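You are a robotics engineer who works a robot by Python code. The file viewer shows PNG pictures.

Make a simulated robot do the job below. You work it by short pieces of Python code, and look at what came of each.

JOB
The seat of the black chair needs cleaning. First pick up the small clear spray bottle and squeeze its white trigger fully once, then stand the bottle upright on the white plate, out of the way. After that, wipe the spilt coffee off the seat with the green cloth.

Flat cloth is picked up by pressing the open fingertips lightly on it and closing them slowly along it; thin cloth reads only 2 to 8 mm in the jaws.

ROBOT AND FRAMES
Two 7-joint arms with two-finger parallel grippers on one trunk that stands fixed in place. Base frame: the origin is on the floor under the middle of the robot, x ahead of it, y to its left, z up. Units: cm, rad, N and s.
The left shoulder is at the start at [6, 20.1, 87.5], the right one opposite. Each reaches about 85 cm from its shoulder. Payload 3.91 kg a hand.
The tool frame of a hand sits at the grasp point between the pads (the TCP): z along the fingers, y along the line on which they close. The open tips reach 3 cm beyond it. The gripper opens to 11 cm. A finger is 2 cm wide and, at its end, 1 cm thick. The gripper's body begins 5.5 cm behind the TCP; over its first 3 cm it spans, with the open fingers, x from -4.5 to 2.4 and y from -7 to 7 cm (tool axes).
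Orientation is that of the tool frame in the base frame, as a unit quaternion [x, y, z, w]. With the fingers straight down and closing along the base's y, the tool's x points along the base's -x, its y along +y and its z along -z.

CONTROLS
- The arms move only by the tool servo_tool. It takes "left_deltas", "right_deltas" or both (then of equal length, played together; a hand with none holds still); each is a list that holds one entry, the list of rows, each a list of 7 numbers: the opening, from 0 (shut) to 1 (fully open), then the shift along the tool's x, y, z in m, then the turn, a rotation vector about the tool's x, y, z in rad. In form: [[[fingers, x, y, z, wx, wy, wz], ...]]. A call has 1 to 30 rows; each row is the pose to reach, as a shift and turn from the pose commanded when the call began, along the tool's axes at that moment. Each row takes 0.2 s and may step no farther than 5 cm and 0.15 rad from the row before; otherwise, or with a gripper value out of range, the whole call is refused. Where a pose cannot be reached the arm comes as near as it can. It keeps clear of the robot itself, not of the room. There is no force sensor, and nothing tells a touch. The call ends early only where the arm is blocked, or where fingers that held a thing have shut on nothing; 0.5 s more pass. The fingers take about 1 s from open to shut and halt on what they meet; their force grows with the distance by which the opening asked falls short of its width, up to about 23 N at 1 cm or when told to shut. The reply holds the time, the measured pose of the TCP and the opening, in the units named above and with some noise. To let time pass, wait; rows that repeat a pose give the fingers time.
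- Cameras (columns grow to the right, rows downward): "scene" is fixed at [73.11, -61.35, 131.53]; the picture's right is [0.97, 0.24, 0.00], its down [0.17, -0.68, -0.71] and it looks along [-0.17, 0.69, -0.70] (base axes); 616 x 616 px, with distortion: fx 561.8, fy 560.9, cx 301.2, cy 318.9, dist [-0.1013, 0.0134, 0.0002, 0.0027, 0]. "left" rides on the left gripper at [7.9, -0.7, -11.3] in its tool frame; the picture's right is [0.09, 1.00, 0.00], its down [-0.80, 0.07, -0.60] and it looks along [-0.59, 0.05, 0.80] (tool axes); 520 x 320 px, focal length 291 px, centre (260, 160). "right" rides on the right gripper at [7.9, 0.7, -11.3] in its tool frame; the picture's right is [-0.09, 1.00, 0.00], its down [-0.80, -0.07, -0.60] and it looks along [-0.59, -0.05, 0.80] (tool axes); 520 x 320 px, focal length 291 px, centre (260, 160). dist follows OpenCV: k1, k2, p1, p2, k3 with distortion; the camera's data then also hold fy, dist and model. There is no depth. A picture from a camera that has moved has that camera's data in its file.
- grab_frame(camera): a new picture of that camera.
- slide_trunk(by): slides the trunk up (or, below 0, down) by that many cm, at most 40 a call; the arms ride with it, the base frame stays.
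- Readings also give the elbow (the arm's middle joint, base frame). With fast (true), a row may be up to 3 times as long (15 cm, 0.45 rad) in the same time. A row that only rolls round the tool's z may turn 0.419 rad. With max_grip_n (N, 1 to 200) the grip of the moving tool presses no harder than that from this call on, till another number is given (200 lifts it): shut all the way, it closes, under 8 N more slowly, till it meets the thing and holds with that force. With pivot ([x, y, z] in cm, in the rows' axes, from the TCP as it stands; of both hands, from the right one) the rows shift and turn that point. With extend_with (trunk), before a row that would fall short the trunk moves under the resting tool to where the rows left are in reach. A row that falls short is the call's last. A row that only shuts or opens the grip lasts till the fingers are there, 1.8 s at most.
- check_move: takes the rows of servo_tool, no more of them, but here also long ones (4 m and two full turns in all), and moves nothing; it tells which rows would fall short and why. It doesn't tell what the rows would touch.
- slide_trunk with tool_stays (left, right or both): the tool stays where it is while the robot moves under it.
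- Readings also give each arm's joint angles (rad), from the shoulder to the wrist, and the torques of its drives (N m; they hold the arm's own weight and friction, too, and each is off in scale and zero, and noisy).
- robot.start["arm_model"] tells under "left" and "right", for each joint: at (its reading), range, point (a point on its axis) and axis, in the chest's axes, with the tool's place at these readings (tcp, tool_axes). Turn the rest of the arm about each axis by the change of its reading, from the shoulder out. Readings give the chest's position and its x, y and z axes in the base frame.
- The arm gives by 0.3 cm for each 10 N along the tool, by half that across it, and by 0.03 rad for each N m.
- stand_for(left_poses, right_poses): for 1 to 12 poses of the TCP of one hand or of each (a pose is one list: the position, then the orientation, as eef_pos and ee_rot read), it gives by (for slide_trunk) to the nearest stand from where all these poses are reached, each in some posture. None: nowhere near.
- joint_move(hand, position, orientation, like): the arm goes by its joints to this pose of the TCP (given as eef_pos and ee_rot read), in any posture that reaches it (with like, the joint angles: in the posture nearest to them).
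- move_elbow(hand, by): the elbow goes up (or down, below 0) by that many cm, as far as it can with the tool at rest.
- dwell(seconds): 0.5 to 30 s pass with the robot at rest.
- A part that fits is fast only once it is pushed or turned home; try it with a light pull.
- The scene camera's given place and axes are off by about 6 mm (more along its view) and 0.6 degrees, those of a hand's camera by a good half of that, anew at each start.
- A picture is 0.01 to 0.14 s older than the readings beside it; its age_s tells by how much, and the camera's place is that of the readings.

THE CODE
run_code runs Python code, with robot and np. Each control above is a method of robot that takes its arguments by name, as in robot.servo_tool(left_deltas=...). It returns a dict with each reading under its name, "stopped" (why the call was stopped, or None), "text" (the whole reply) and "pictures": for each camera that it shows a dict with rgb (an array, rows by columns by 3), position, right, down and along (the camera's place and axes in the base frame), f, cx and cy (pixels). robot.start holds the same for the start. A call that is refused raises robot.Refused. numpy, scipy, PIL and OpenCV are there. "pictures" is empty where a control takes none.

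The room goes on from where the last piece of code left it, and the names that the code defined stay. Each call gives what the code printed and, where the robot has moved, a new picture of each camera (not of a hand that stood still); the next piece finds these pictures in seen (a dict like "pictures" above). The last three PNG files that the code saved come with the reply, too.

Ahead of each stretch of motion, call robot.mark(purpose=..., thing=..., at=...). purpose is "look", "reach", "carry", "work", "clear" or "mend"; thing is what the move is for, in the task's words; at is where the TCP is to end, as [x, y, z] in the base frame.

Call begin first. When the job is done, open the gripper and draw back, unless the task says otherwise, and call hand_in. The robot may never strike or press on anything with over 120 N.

Request:
begin()

```text
The code runs in /workdir/runs/start0.
time: 0.0
left_eef_pos: [36.27, 52.77, 81.48]
left_ee_rot: [0.0, 1.0, 0.0, -0.001]
left_opening: 10.99
left_joint angles: [0.663, 0.278, -0.049, 1.545, -0.281, 1.103, -0.609]
left_joint torques: [-4.28, -12.83, 1.42, -4.02, -0.03, -0.14, -0.12]
left_elbow: [13.37, 36.59, 115.92]
right_eef_pos: [44.49, 0.13, 79.03]
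right_ee_rot: [0.0, 1.0, -0.001, -0.001]
right_opening: 11.01
right_joint angles: [-0.663, 0.716, -0.175, 1.611, -0.222, 1.011, 0.658]
right_joint torques: [-5.16, -9.09, 0.15, -5.54, 0.07, 0.09, 0.16]
right_elbow: [23.5, -16.03, 116.25]
trunk travel left (down, up): [-31.9, 27.1]
chest position: [0.17, 0.07, 87.53]
chest axes: [[1.0, 0.0, -0.0017], [0.0, 1.0, -0.0012], [0.0017, 0.0012, 1.0]]
at 0 s; pictures: scene, right, left
```

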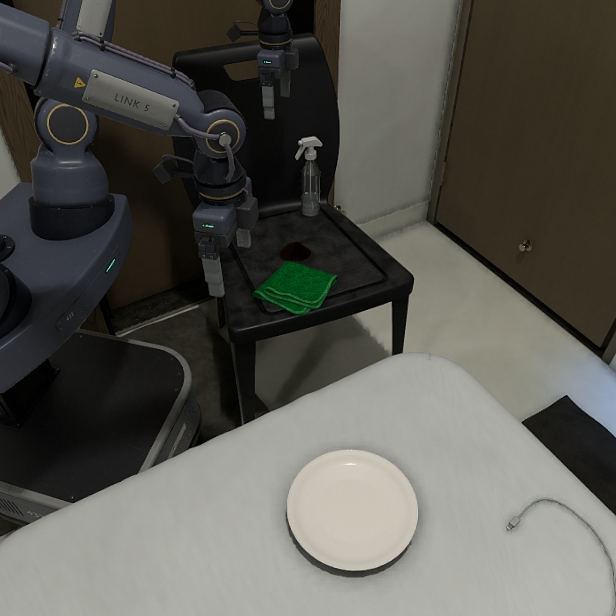

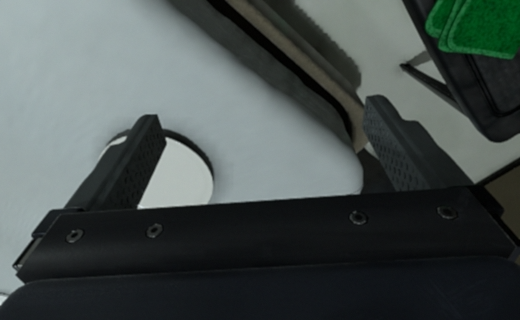

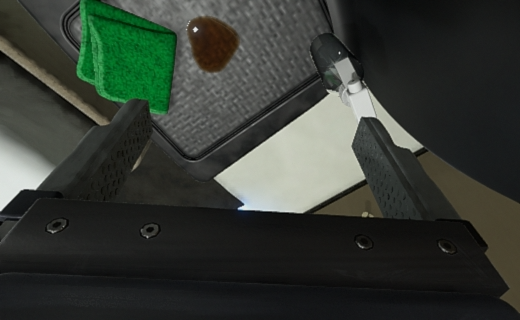

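```python
from PIL import Image
import cv2, json
S=robot.start
print(S.keys())
for k,v in S.items():
    if k not in('pictures',): print(k, v if k!='text' else '')
P0=S['pictures']
for c,p in P0.items():
    print(c,{k:v for k,v in p.items() if k!='rgb'})
def crop(p,box,scale,name):
    im=Image.fromarray(p['rgb'] if isinstance(p,dict) else p).crop(box)
    im=im.resize((int(im.width*scale),int(im.height*scale)),Image.BICUBIC); im.save(name)
crop(P0['scene'],(220,110,420,330),5,'a.png')
crop(P0['left'],(0,0,520,320),2.4,'b.png')
crop(P0['scene'],(280,125,350,225),10,'c.png')
```

```text
dict_keys(['stopped', 'text', 'time', 'left_eef_pos', 'left_ee_rot', 'left_opening', 'left_joint angles', 'left_joint torques', 'left_elbow', 'right_eef_pos', 'right_ee_rot', 'right_opening', 'right_joint angles', 'right_joint torques', 'right_elbow', 'trunk travel left (down, up)', 'chest position', 'chest axes', 'pictures', 'arm_model'])
stopped None
text 
time 0.0
left_eef_pos [36.27, 52.77, 81.48]
left_ee_rot [0.0, 1.0, 0.0, -0.001]
left_opening 10.99
left_joint angles [0.663, 0.278, -0.049, 1.545, -0.281, 1.103, -0.609]
left_joint torques [-4.28, -12.83, 1.42, -4.02, -0.03, -0.14, -0.12]
left_elbow [13.37, 36.59, 115.92]
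right_eef_pos [44.49, 0.13, 79.03]
right_ee_rot [0.0, 1.0, -0.001, -0.001]
right_opening 11.01
right_joint angles [-0.663, 0.716, -0.175, 1.611, -0.222, 1.011, 0.658]
right_joint torques [-5.16, -9.09, 0.15, -5.54, 0.07, 0.09, 0.16]
right_elbow [23.5, -16.03, 116.25]
trunk travel left (down, up) [-31.9, 27.1]
chest position [0.17, 0.07, 87.53]
chest axes [[1.0, 0.0, -0.0017], [0.0, 1.0, -0.0012], [0.0017, 0.0012, 1.0]]
arm_model {'left': {'at': [0.66288, 0.27751, -0.04904, 1.54444, -0.28082, 1.10235, -0.60877], 'range': [[-2.25147, 2.25147], [-1.46608, 2.05949], [-2.56563, 2.56563], [0.03491, 2.6529], [-2.86234, 2.86234], [-2.00713, 2.00713], [-3.00197, 3.00197]], 'point': [[5.88, 14.53, -15.07], [5.85, 20.03, 0.06], [8.03, 24.97, 8.64], [13.11, 36.5, 28.67], [20.42, 41.6, 24.19], [35.98, 52.44, 14.67], [35.99, 52.46, 7.67]], 'axis': [[-0.0016, 0.3417, 0.9398], [-0.615, 0.7407, -0.2704], [-0.2145, -0.4871, -0.8466], [-0.6515, 0.7171, -0.2475], [-0.7331, -0.5111, 0.4488], [-0.5719, 0.8203, 0.0001], [-0.0024, -0.0018, 1.0]], 'slides': [False, False, False, False, False, False, False], 'tcp': [36.03, 52.48, -5.83], 'tool_axes': [[-1.0, 0.0, -0.0024], [0.0, 1.0, 0.0018], [0.0024, 0.0018, -1.0]]}, 'right': {'at': [-0.66375, 0.71593, -0.17453, 1.61164, -0.22235, 1.00985, 0.65747], 'range': [[-2.25147, 2.25147], [-1.46608, 2.05949], [-2.56563, 2.56563], [0.03491, 2.6529], [-2.86234, 2.86234], [-2.00713, 2.00713], [-3.00197, 3.00197]], 'point': [[5.88, -14.71, -15.1], [5.85, -20.25, 0.01], [11.08, -19.03, 8.61], [23.28, -16.19, 28.68], [29.99, -11.02, 23.4], [44.23, -0.02, 12.16], [44.25, -0.01, 5.16]], 'axis': [[0.0016, 0.3441, -0.939], [-0.6165, 0.7396, 0.27], [0.5156, 0.1201, 0.8484], [-0.5038, 0.8434, 0.1868], [0.6715, 0.5183, -0.5296], [-0.6112, 0.7915, -0.0003], [0.0023, 0.0014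, -1.0]], 'slides': [False, False, False, False, False, False, False], 'tcp': [44.28, 0.01, -8.34], 'tool_axes': [[-1.0, -0.0001, -0.0023], [-0.0001, 1.0, 0.0014], [0.0023, 0.0014, -1.0]]}}
scene {'position': array([ 73.11, -61.35, 131.53]), 'right': array([0.9702, 0.2425, 0.    ]), 'down': array([ 0.1708, -0.6834, -0.7098]), 'along': array([-0.1721,  0.6886, -0.7044]), 'f': 561.8, 'cx': 301.2, 'cy': 318.9, 'fy': 560.9, 'dist': array([-0.1013,  0.0134,  0.0002,  0.0027,  0.    ]), 'model': 'radial', 'age_s': 0.098}
right {'position': array([36.66,  1.02, 90.17]), 'right': array([ 0.0872,  0.9962, -0.0018]), 'down': array([ 0.8022, -0.0691,  0.5931]), 'along': array([ 0.5907, -0.0532, -0.8051]), 'f': 291.2, 'cx': 260.0, 'cy': 160.0, 'age_s': 0.02}
left {'position': array([28.39, 52.12, 92.65]), 'right': array([-8.840e-02,  9.961e-01,  7.000e-04]), 'down': array([0.8016, 0.0706, 0.5936]), 'along': array([ 0.5912,  0.053 , -0.8048]), 'f': 291.2, 'cx': 260.0, 'cy': 160.0, 'age_s': 0.038}
at 0 s; pictures: a.png, b.png, c.png
```

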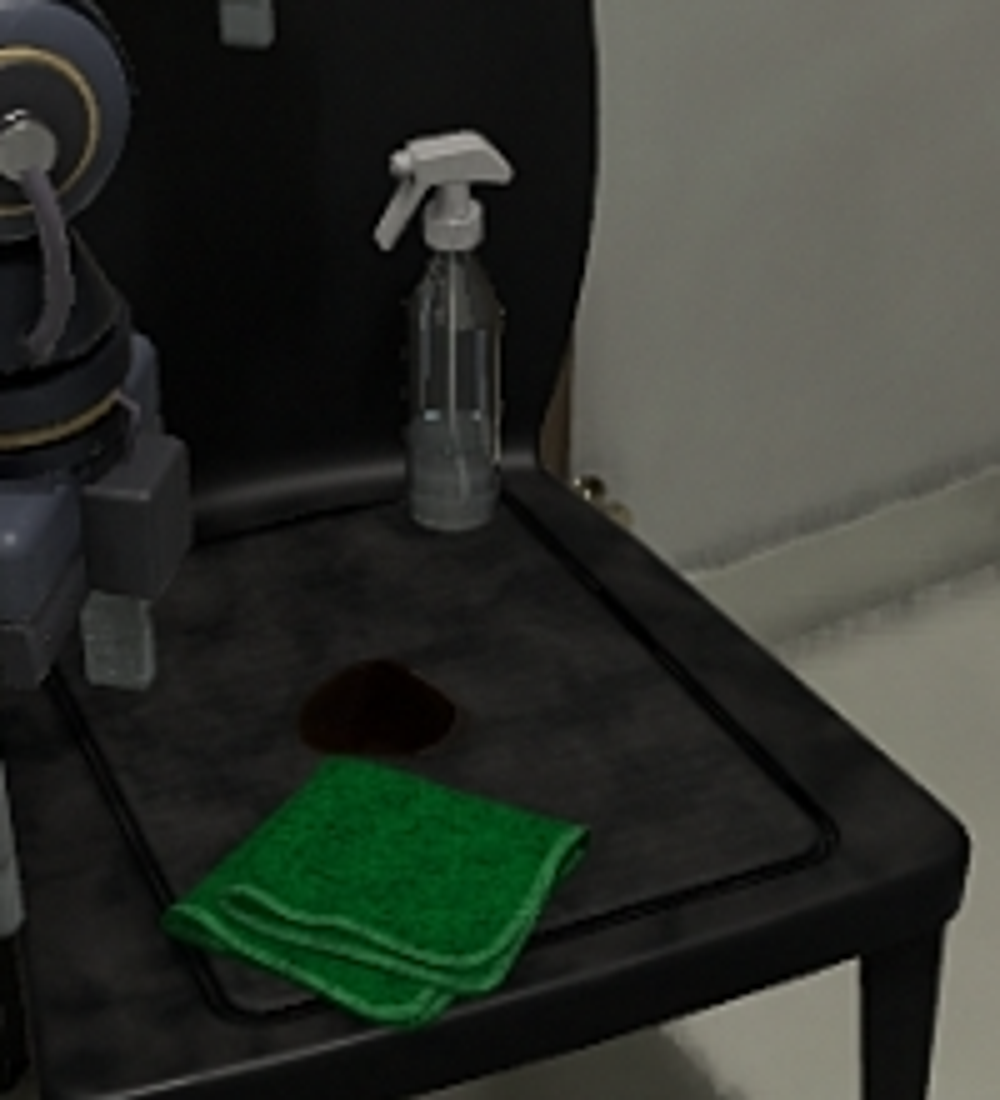

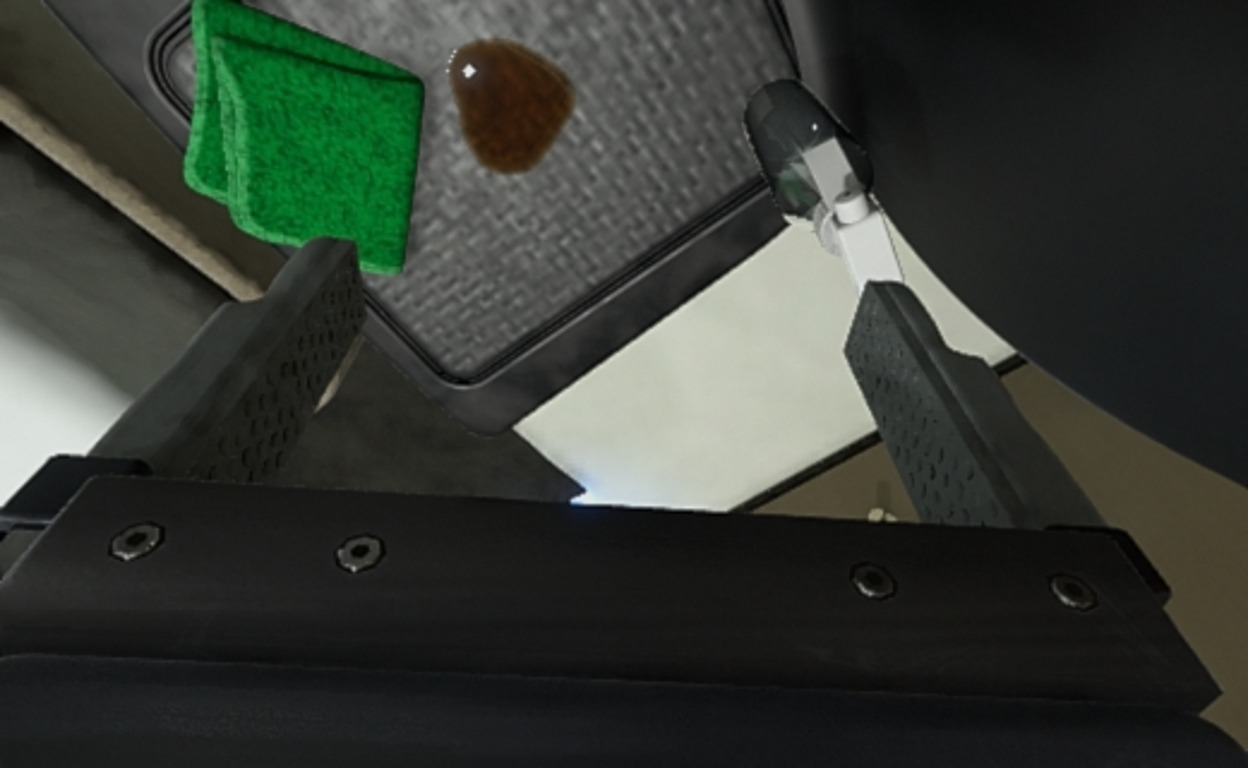

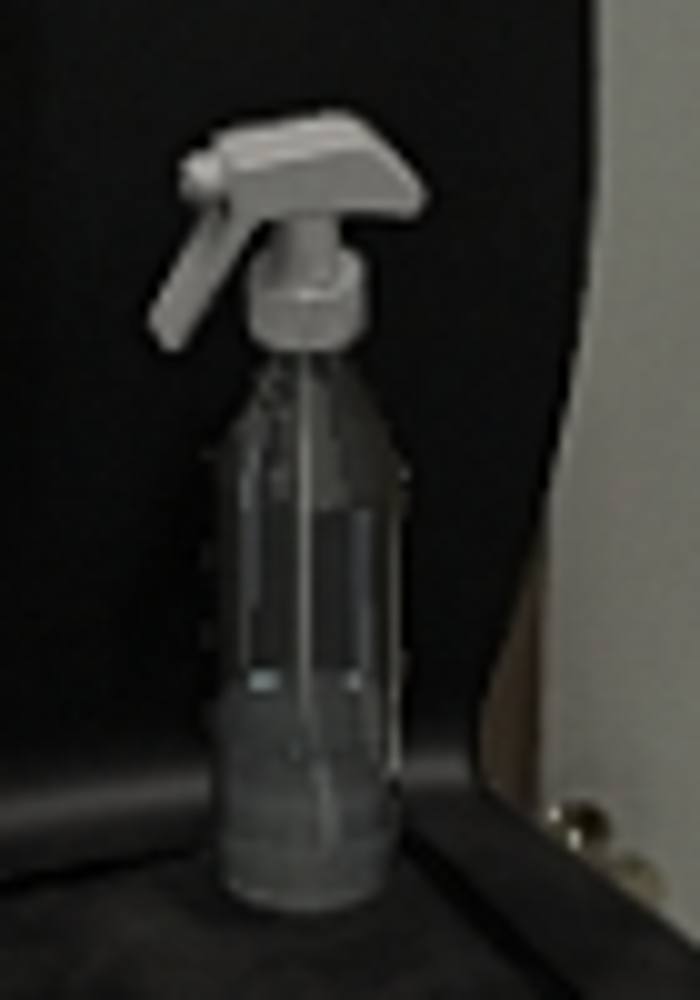

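```python
from scipy.spatial.transform import Rotation as Rot
np.set_printoptions(precision=2,suppress=True)
def ray(p,u,v):
    fx=p['f'];fy=p.get('fy',fx)
    if 'dist' in p and p['dist'] is not None:
        K=np.array([[fx,0,p['cx']],[0,fy,p['cy']],[0,0,1]])
        x,y=cv2.undistortPoints(np.array([[[u,v]]],float),K,np.array(p['dist'],float))[0,0]
    else: x=(u-p['cx'])/fx;y=(v-p['cy'])/fy
    d=np.array(p['right'])*x+np.array(p['down'])*y+np.array(p['along'])
    return np.array(p['position'],float),d/np.linalg.norm(d)
def proj(p,X):
    X=np.atleast_2d(np.array(X,float))-p['position']
    C=np.stack([X@p['right'],X@p['down'],X@p['along']],1)
    fx=p['f'];fy=p.get('fy',fx)
    K=np.array([[fx,0,p['cx']],[0,fy,p['cy']],[0,0,1]])
    d=np.array(p['dist'],float) if 'dist' in p else np.zeros(5)
    return cv2.projectPoints(C,np.zeros(3),np.zeros(3),K,d)[0][:,0]
def onz(p,u,v,z):
    o,d=ray(p,u,v);return o+d*(z-o[2])/d[2]
def tri(*obs):
    A=np.zeros((3,3));b=np.zeros(3);rs=[]
    for p,u,v in obs:
        o,d=ray(p,u,v);M=np.eye(3)-np.outer(d,d);A+=M;b+=M@o;rs.append((o,M))
    X=np.linalg.solve(A,b)
    return X,[round(float(np.linalg.norm(M@(X-o))),2) for o,M in rs]
sc,L0,R0=P0['scene'],P0['left'],P0['right']
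a=lambda x,y:(sc,220+x/5-.5,110+y/5-.5)
b=lambda x,y:(L0,x/2.4-.5,y/2.4-.5)
c=lambda x,y:(sc,280+x/10-.5,125+y/10-.5)
print('spill',tri(a(378,710),b(510,103)))
print('cloth back corner',tri(a(335,758),b(422,80)))
print('cloth right corner',tri(a(588,828),b(402,272)))
print('seat groove corner',tri(a(832,845),b(460,382)))
print('nozzle',tri(c(192,175),b(851,203)))
print('trigger tip',tri(c(165,340),b(820,145)))
print('bottle base',tri(c(308,870),b(783,118)))
crop(L0,(290,20,400,140),9,'a.png')
crop(R0,(0,0,520,320),2.4,'b.png')
g=(255*(sc['rgb']/255.)**0.5).astype(np.uint8)
crop(g,(140,0,440,440),3,'c.png')
```

```text
spill (array([43.04, 46.21, 44.05]), [1.61, 1.61])
cloth back corner (array([42.05, 40.79, 45.07]), [1.82, 1.82])
cloth right corner (array([55.58, 38.07, 45.35]), [1.46, 1.46])
seat groove corner (array([66.95, 41.49, 43.59]), [1.43, 1.43])
nozzle (array([40.02, 63.35, 64.7 ]), [1.4, 1.4])
trigger tip (array([39.2 , 62.79, 60.35]), [1.6, 1.6])
bottle base (array([42.55, 64.89, 43.5 ]), [1.65, 1.65])
at 0 s; pictures: a.png, b.png, c.png
```

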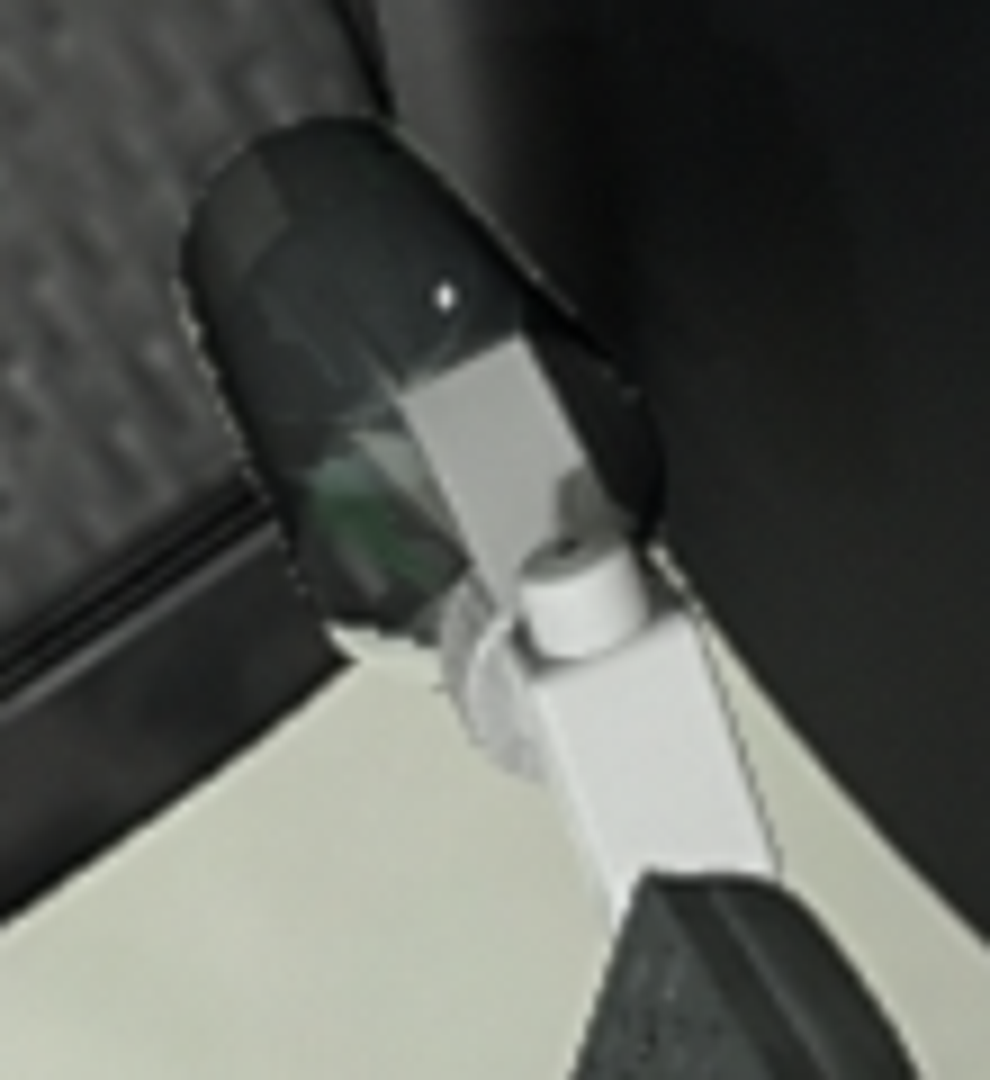

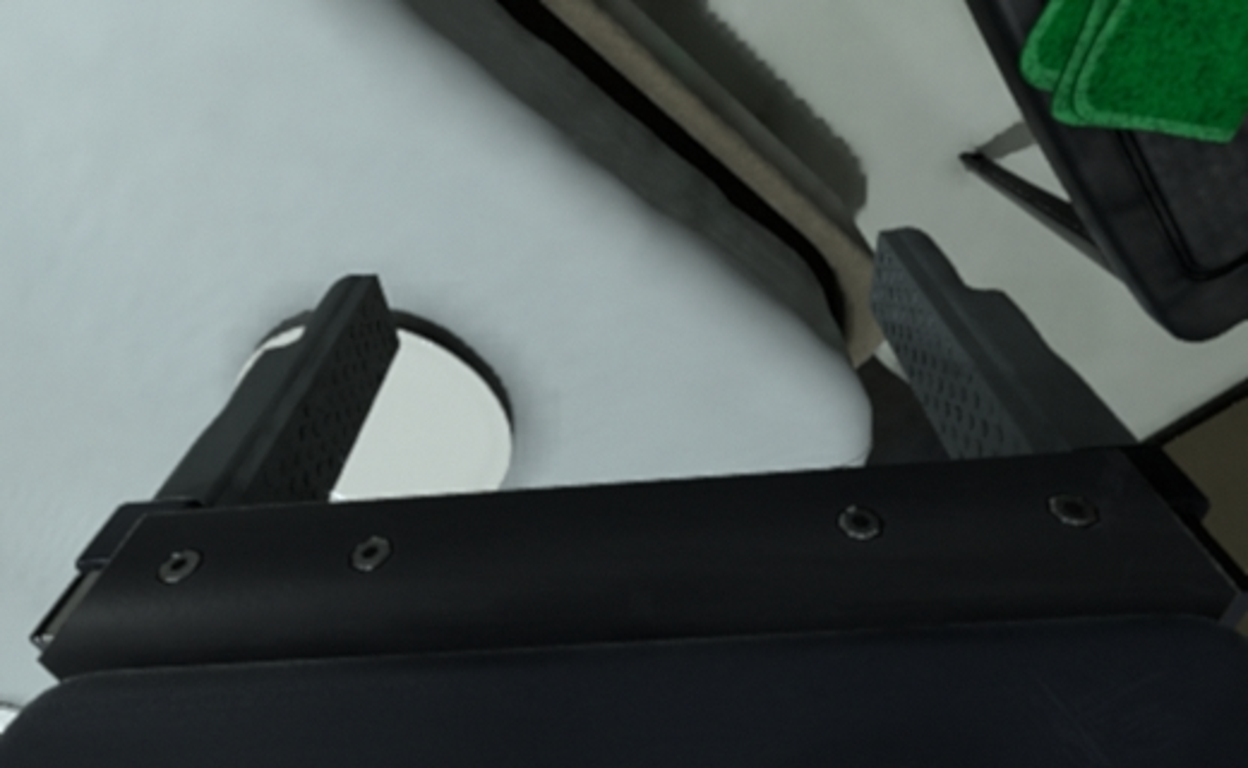

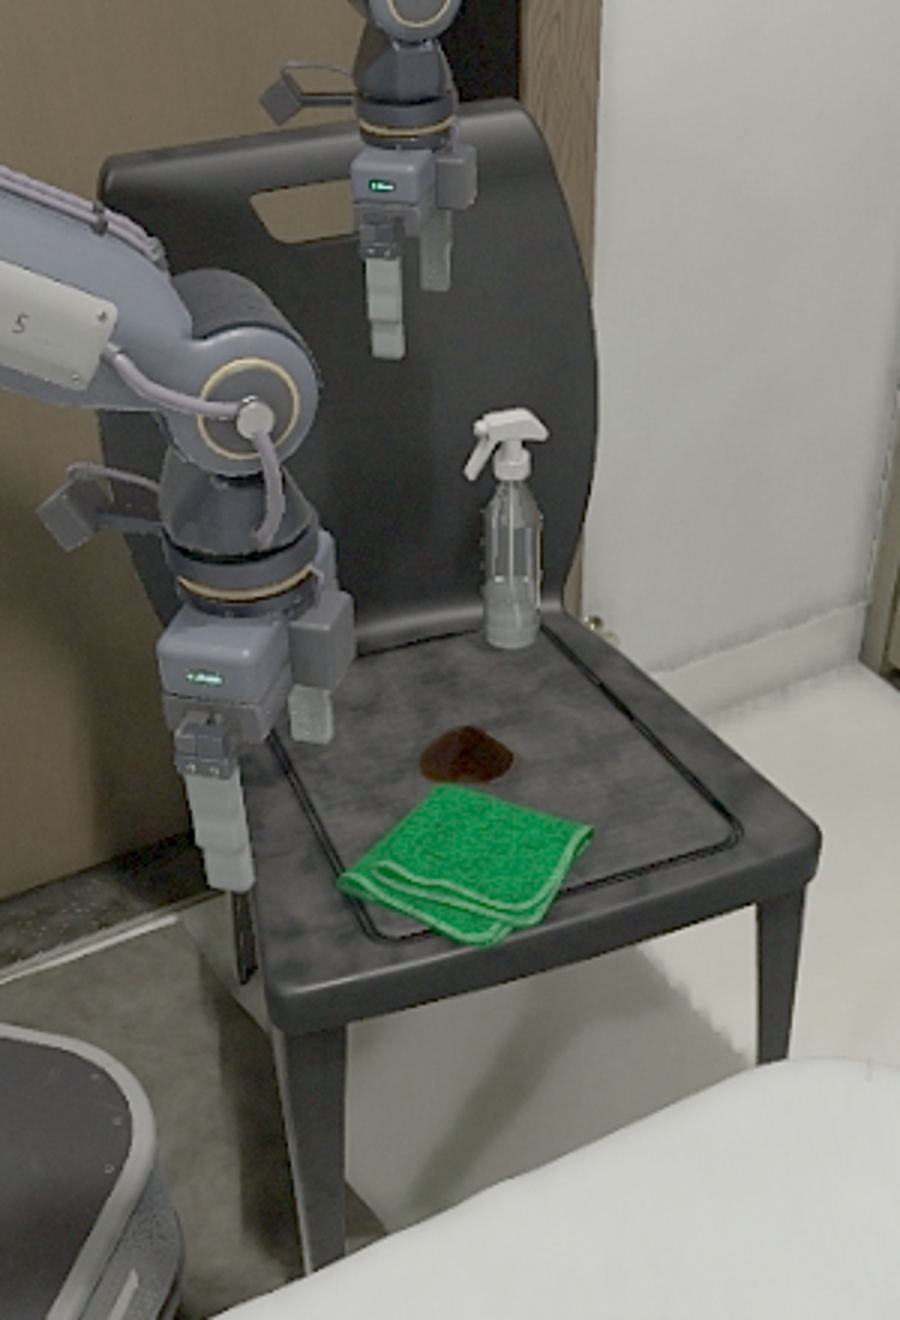

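```python
from PIL import ImageDraw
def overlay(p,box,scale,name,pts=(),lines=(),gamma=1.0,grid=0):
    g=(255*(p['rgb']/255.)**gamma).astype(np.uint8)
    im=Image.fromarray(g).crop(box); im=im.resize((int(im.width*scale),int(im.height*scale)),Image.BICUBIC)
    d=ImageDraw.Draw(im)
    T=lambda q:((q[0]+.5-box[0])*scale,(q[1]+.5-box[1])*scale)
    if len(pts):
        for q in proj(p,pts):
            x,y=T(q); d.ellipse([x-2,y-2,x+2,y+2],fill=(255,0,0))
    for l in lines:
        d.line([T(q) for q in proj(p,l)],fill=(255,255,0),width=1)
    im.save(name)
def tips(pos,q,op):
    R=Rot.from_quat(q).as_matrix();out=[]
    for s in(-1,1):
        out.append([np.array(pos)+R@np.array([x,s*(op/2+t),3]) for x,t in((-1,0),(1,0),(1,1),(-1,1),(-1,0))])
    return out
tl=tips(S['left_eef_pos'],S['left_ee_rot'],11);tr=tips(S['right_eef_pos'],S['right_ee_rot'],11)
overlay(sc,(240,60,310,130),12,'a.png',lines=tl,gamma=.6)
overlay(sc,(185,215,275,305),10,'b.png',lines=tr,gamma=.6)
overlay(L0,(80,70,420,180),4,'c.png',lines=tl,gamma=.6)
```

```text
at 0 s; pictures: a.png, b.png, c.png
```

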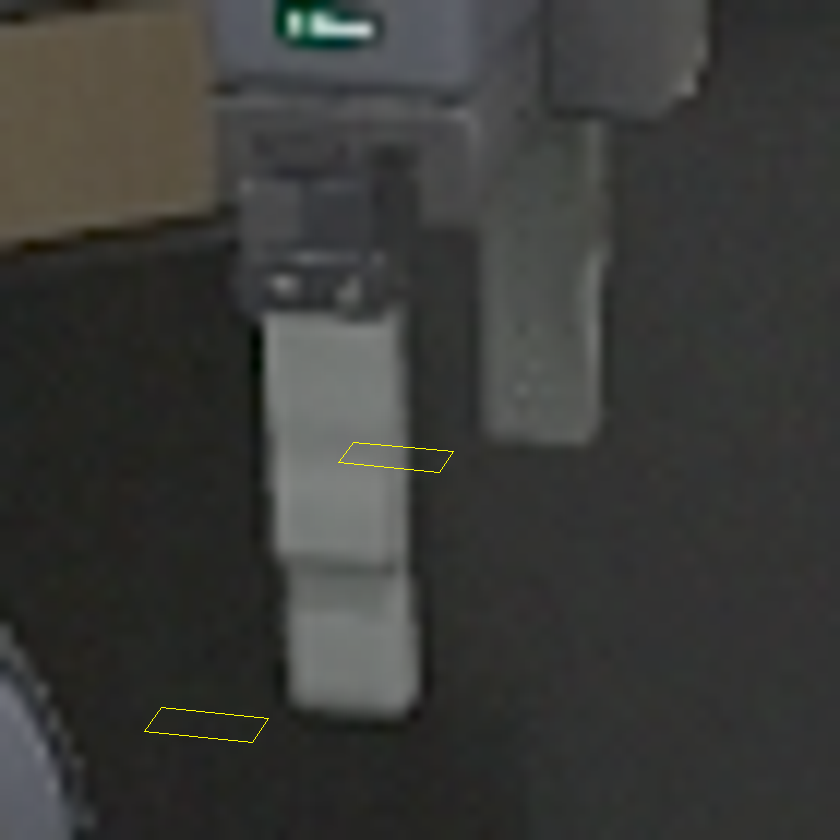

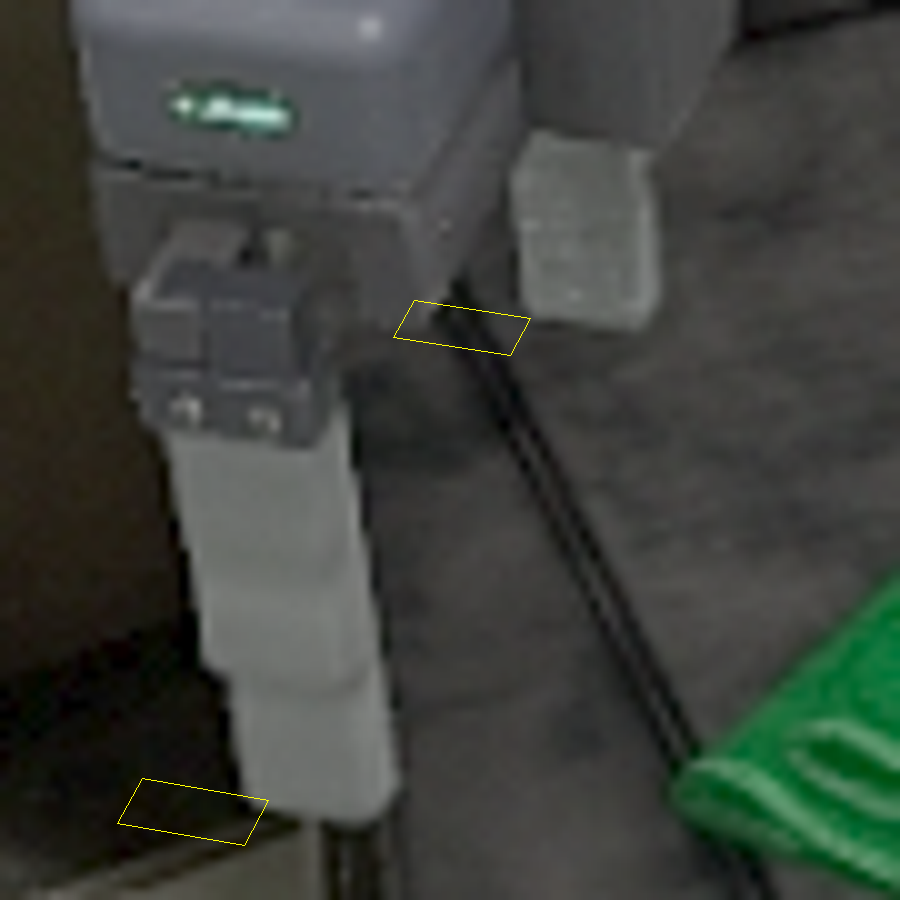

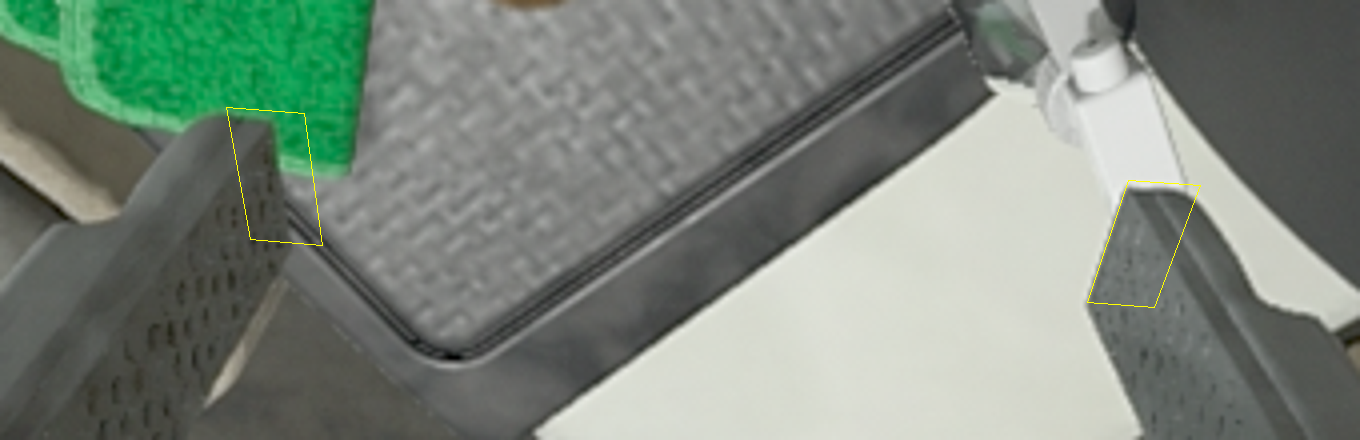

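```python
def avg(cam,n=6):
    ps=[robot.grab_frame(camera=cam)['pictures'][cam] for i in range(n)]
    p=dict(ps[0]); p['rgb']=np.mean([q['rgb'] for q in ps],0).round().astype(np.uint8)
    for k in('position','right','down','along'): p[k]=np.mean([q[k] for q in ps],0)
    return p
sc=avg('scene');L0=avg('left');R0=avg('right')
overlay(R0,(380,0,520,150),7,'a.png',gamma=.6)
overlay(L0,(40,0,260,190),5,'b.png',gamma=.7)
overlay(sc,(220,230,420,350),6,'c.png',gamma=.6)
print(L0['position'],R0['position'])
```

```text
[28.39 52.12 92.65] [36.66  1.02 90.17]
at 0 s; pictures: a.png, b.png, c.png
```

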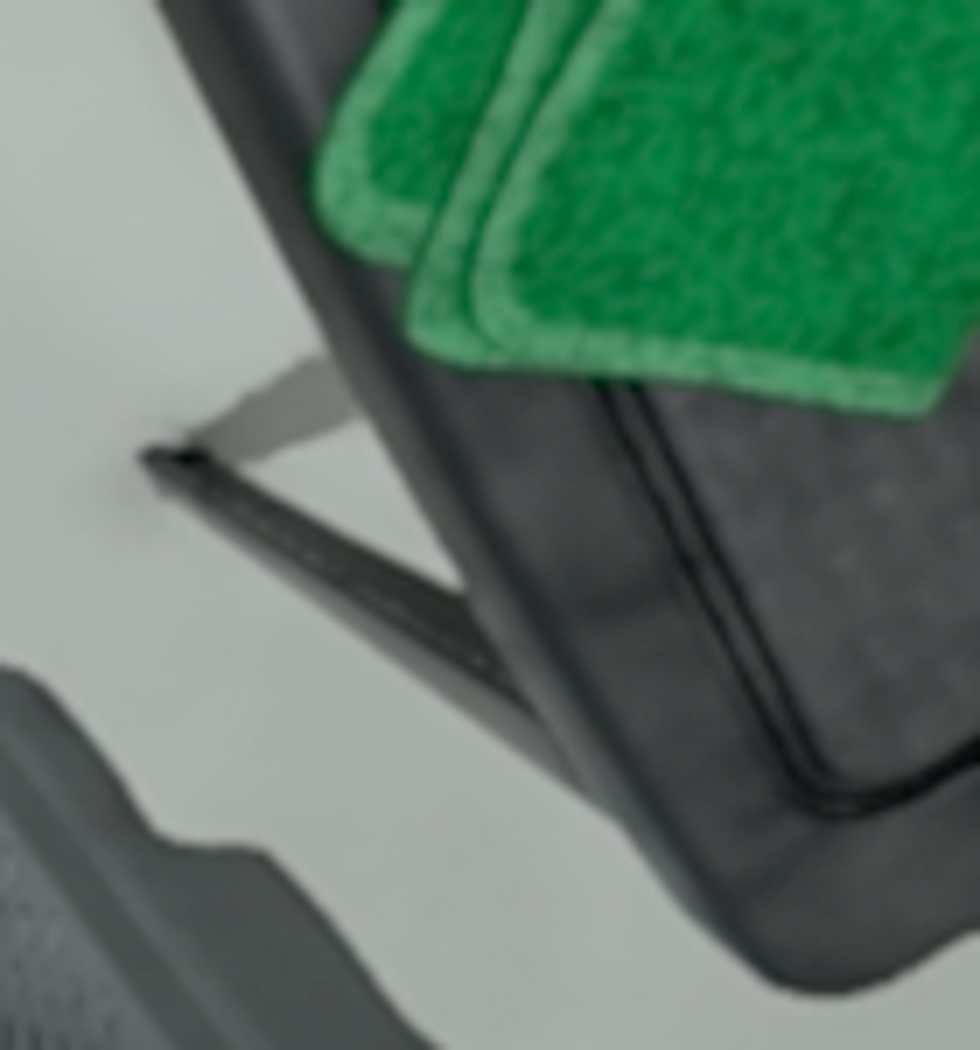

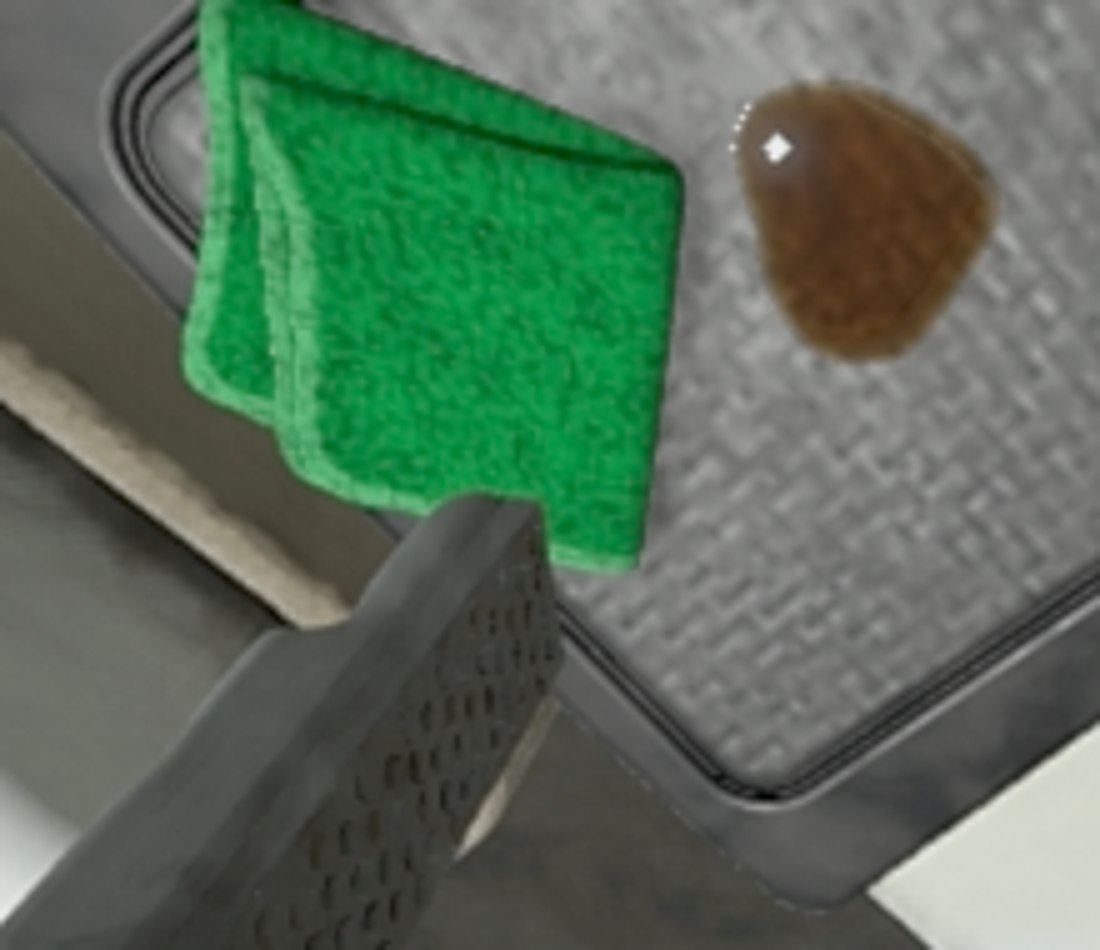

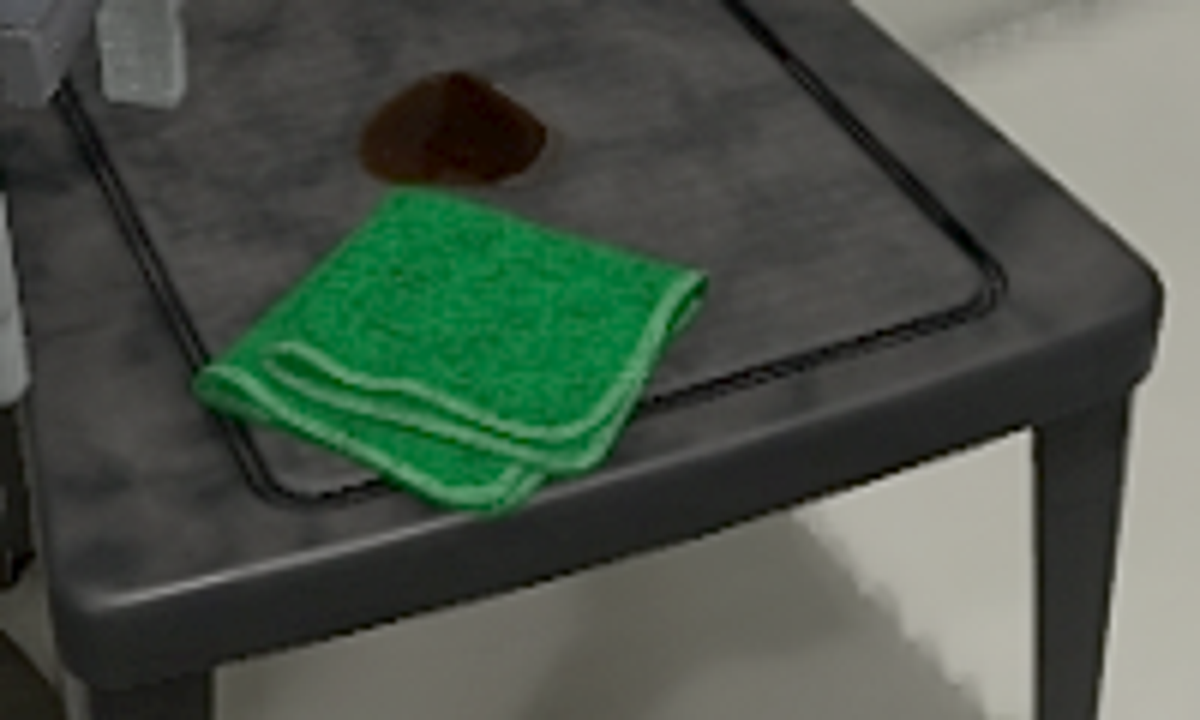

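```python
def two(p,b1,b2,s,name):
    g=(255*(p['rgb']/255.)**.6).astype(np.uint8)
    ims=[Image.fromarray(g).crop(b_).resize(((b_[2]-b_[0])*s,(b_[3]-b_[1])*s),Image.BICUBIC) for b_ in(b1,b2)]
    im=Image.new('RGB',(ims[0].width+ims[1].width,ims[0].height));im.paste(ims[0],(0,0));im.paste(ims[1],(ims[0].width,0));im.save(name)
two(L0,(120,85,180,165),(335,85,395,165),10,'a.png')
two(R0,(120,85,180,165),(335,85,395,165),10,'b.png')
overlay(sc,(270,430,440,600),6,'c.png')
```

```text
at 0 s; pictures: a.png, b.png, c.png
```

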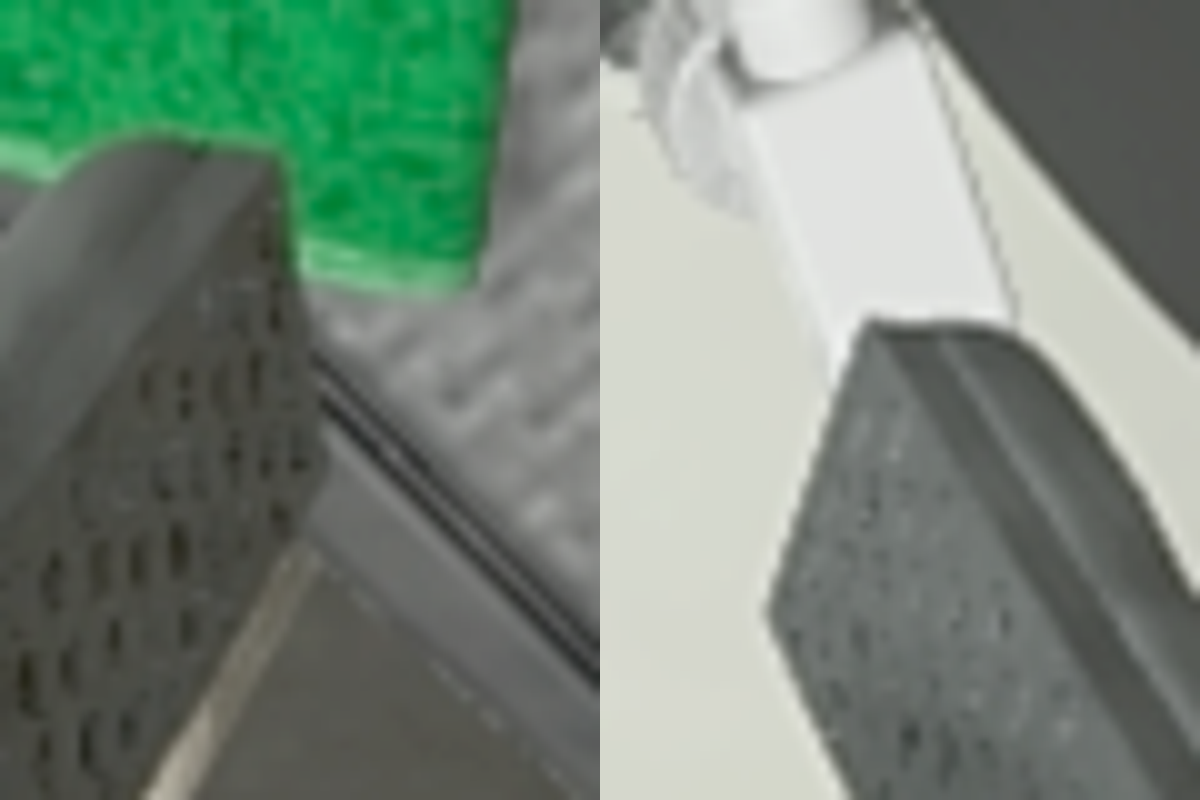

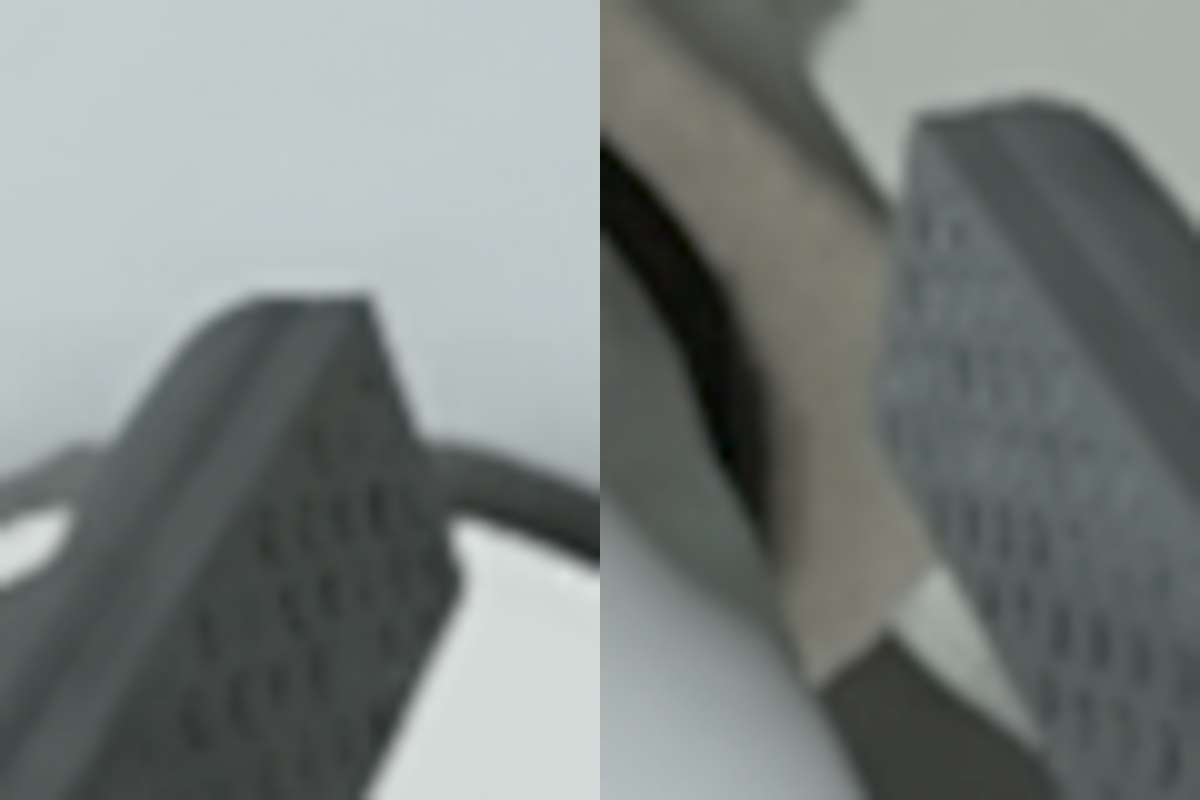

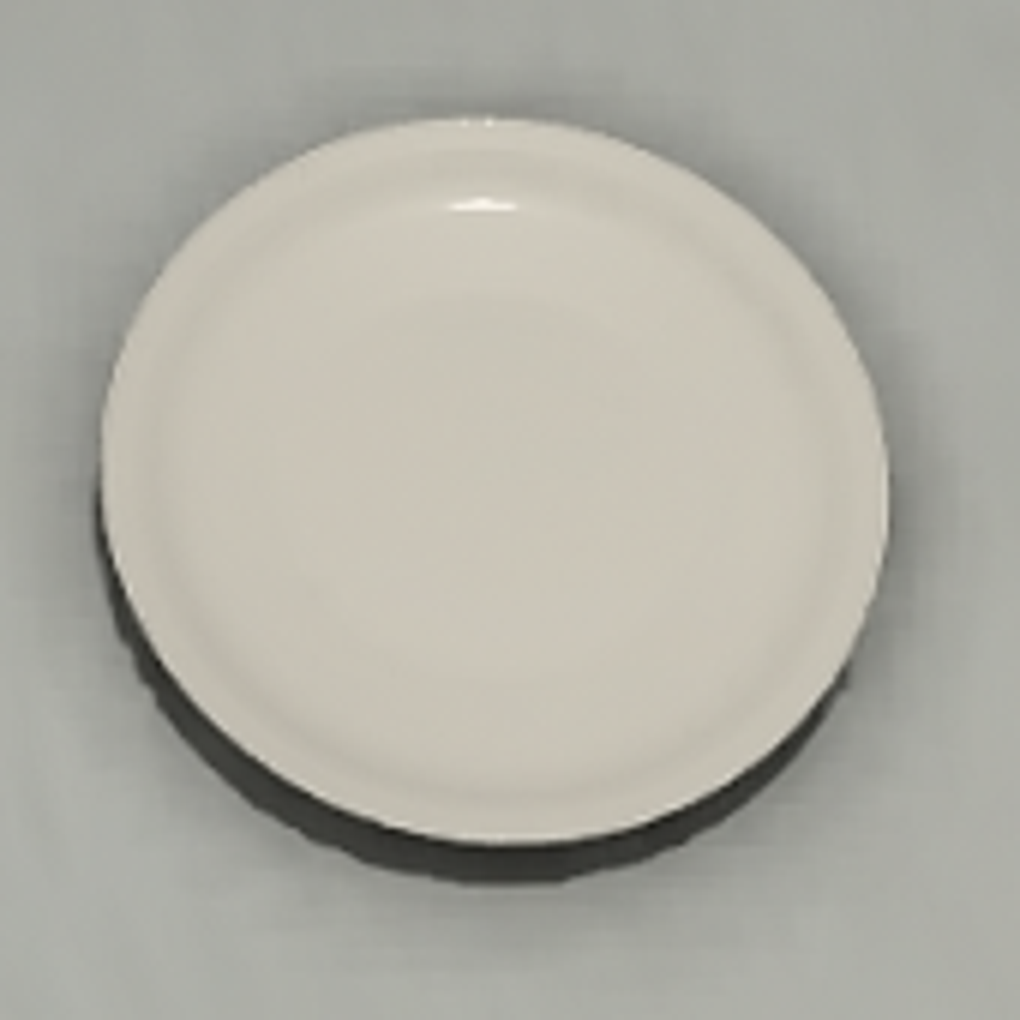

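```python
from scipy.optimize import least_squares
def corr(p,x):
    A=np.stack([p['right'],p['down'],p['along']],1)
    A2=A@Rot.from_rotvec(x[3:6]).as_matrix()
    q=dict(p);q['position']=np.array(p['position'])+A@x[:3];q['right'],q['down'],q['along']=A2.T
    return q
def W(s,h,pt): return np.array(s[h+'_eef_pos'])+Rot.from_quat(s[h+'_ee_rot']).apply(pt)
def px(box,s): return lambda x,y:(box[0]+x/s-.5,box[1]+y/s-.5)
# known points: (cam name, pic, state, hand, tool point signs, uv, sigma)
known=[]
for h,p,l in(('left',L0,[(148,100.2),(153,131),(361.8,117.2),(351.7,146.2)]),('right',R0,[(157,114.5),(166.5,143.7),(366.7,96.8),(362.3,127.5)])):
    for pt,uv in zip([(1,-5.5,3),(-1,-5.5,3),(1,5.5,3),(-1,5.5,3)],l): known.append((h,p,S,h,pt,(uv[0]-.5,uv[1]-.5),.6))
f=px((240,60),12)
known+= [('scene',sc,S,'left',(0,5.5,3),f(535,442),.6),('scene',sc,S,'left',(0,-6.3,3),f(347,715),.8)]
f=px((185,215),10)
known+= [('scene',sc,S,'right',(0,5.5,3),f(583,322),.6),('scene',sc,S,'right',(0,-6.3,3),f(313,815),.8)]
fr=px((380,0),7);fl=px((40,0),5);fs=px((220,230),6);fl2=px((290,20),9);fs2=px((280,125),10)
feat={
'groove_r':[('scene',sc,fs(996,290),1),('left',L0,fl(768,797),.7),('right',R0,fr(838,805),.7)],
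'groove_l':[('scene',sc,fs(285,496),1.2),('left',L0,fl(125,125),1.2)],
'cloth_r':[('scene',sc,fs(706,275),.8),('left',L0,fl(636,568),.8),('right',R0,fr(932,412),.8)],
'cloth_b':[('scene',sc,fs(398,187),1),('left',L0,fl(680,170),1)],
'cloth_f':[('scene',sc,fs(485,510),1),('left',L0,fl(188,378),1),('right',R0,fr(322,222),1)],
'cloth_f2':[('scene',sc,fs(580,436),1),('left',L0,fl(320,478),1.5),('right',R0,fr(490,338),1)],
'cloth_in':[('scene',sc,fs(268,352),1),('left',L0,fl(243,78),1)],
'spill':[('scene',sc,fs(452,133),.7),('left',L0,fl(862,215),.7)],
'nozzle':[('scene',sc,fs2(190,177),.7),('left',L0,fl2(570,547),.7)],
'trig':[('scene',sc,fs2(160,337),.7),('left',L0,fl2(460,367),.7)],
}
def bundle(verbose=True):
    global CAL,FP
    names=list(feat);X0=[tri(*[(p,*uv) for _,p,uv,_ in feat[n]])[0] for n in names]
    ci={'scene':0,'left':6,'right':12}
    def res(x):
        r=[]
        for c_,i in ci.items():
            k=1 if c_=='scene' else .6
            r+=list(x[i:i+3]/(k*np.array([.5,.5,.9])));r+=list(x[i+3:i+6]/(k*.0105))
        r+=list(x[18:21]/.07)
        for c_,p,s,h,pt,uv,sg in known:
            pt=np.array(pt,float);pt=pt+np.sign(pt)*x[18:21]
            r+=list((proj(corr(p,x[ci[c_]:ci[c_]+6]),W(s,h,pt))[0]-uv)/sg)
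        for j,n in enumerate(names):
            for c_,p,uv,sg in feat[n]:
                r+=list((proj(corr(p,x[ci[c_]:ci[c_]+6]),x[21+3*j:24+3*j])[0]-uv)/sg)
        return np.array(r)
    o=least_squares(res,np.r_[np.zeros(21),np.ravel(X0)],x_scale='jac')
    x=o.x;CAL={c_:x[i:i+6] for c_,i in ci.items()}
    sd=np.sqrt(np.diag(np.linalg.inv(o.jac.T@o.jac)))
    FP={n:x[21+3*j:24+3*j] for j,n in enumerate(names)}
    if verbose:
        print('cost',o.cost,len(o.fun),'max',np.abs(o.fun).max(),np.abs(o.fun).argmax())
        for c_ in CAL:print(c_,CAL[c_][:3],np.degrees(CAL[c_][3:]))
        print(x[18:21])
        for j,n in enumerate(names):print(n,FP[n],sd[21+3*j:24+3*j])
bundle()
C=lambda p,c_:corr(p,CAL[c_])
```

```text
cost 14.574011499003143 93 max 1.8230788378497833 4
scene [-0.34 -0.01  0.14] [-0.17 -1.1  -0.06]
left [ 0.12 -0.1   0.42] [-0.   0.3 -0. ]
right [-0.3   0.09  0.11] [-0.05  0.2   0.27]
[-0.07  0.06 -0.01]
groove_r [65.26 41.82 43.19] [0.23 0.24 0.32]
groove_l [41.07 23.47 43.73] [0.21 0.25 0.36]
cloth_r [54.09 38.07 45.26] [0.17 0.21 0.28]
cloth_b [40.56 40.64 44.92] [0.19 0.2  0.35]
cloth_f [48.82 23.85 44.85] [0.17 0.19 0.3 ]
cloth_f2 [51.5  27.78 45.49] [0.18 0.22 0.32]
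cloth_in [38.89 28.59 46.03] [0.18 0.21 0.31]
spill [41.58 46.   43.88] [0.17 0.19 0.32]
nozzle [38.19 62.28 65.12] [0.11 0.16 0.26]
trig [37.6  61.89 60.93] [0.12 0.17 0.28]
at 0 s; pictures: none, as the robot has not moved
```

```python
scc,Lc,Rc=C(sc,'scene'),C(L0,'left'),C(R0,'right')
print('base front',onz(scc,*fs2(308,912),43.8),'base centre',onz(scc,*fs2(308,862),43.8))
print('left base',[onz(Lc,*fl2(*q),43.8) for q in((182,250),(230,155),(320,115),(395,125))])
print('collar',tri((scc,*fs2(308,290)),(Lc,*fl2(545,670))))
print('head top front corners',[onz(Lc,*fl2(*q),66) for q in((530,682),(695,615),(780,865),(622,900))])
print('trigger tip corners',[onz(Lc,*fl2(*q),61) for q in((398,397),(520,335))])
# plate rim
fp=px((270,430),6)
rim=[fp(*q) for q in((485,117),(300,158),(170,265),(102,450),(135,610),(260,760),(500,846),(700,800),(840,670),(889,500),(840,330),(680,165))]
overlay(R0,(80,110,240,220),7,'a.png')
for z in(45,50,55,60,65):
    X=np.array([onz(scc,*q,z) for q in rim])
    A_=np.c_[2*X[:,:2],np.ones(len(X))];s_=np.linalg.lstsq(A_,(X[:,:2]**2).sum(1),rcond=None)[0];r_=np.sqrt(s_[2]+s_[0]**2+s_[1]**2)
    print(z,s_[:2],r_,np.std(np.linalg.norm(X[:,:2]-s_[:2],axis=1)))
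overlay(sc,(288,130,332,180),20,'b.png',gamma=.7)
overlay(L0,(290,20,400,140),9,'c.png',gamma=.8)
```

```text
base front [41.36 62.29 43.8 ] base centre [40.77 64.62 43.8 ]
left base [array([40.96, 61.67, 43.8 ]), array([39.3, 62.2, 43.8]), array([38.51, 63.62, 43.8 ]), array([38.55, 64.96, 43.8 ])]
collar (array([40.98, 63.68, 61.71]), [0.05, 0.05])
head top front corners [array([39.35, 61.93, 66.  ]), array([38.45, 63.46, 66.  ]), array([41.24, 65.32, 66.  ]), array([41.83, 63.68, 66.  ])]
trigger tip corners [array([37.99, 61.22, 61.  ]), array([37.15, 62.48, 61.  ])]
45 [ 68.7  -17.93] 10.760473742079059 0.058162679270486746
50 [ 68.93 -20.44] 10.138047052880141 0.05479832889327063
55 [ 69.17 -22.95] 9.515620363680974 0.05143397851605654
60 [ 69.4  -25.46] 8.893193674482426 0.04806962813883566
65 [ 69.64 -27.97] 8.270766985282908 0.044705277761614176
at 0 s; pictures: a.png, b.png, c.png
```

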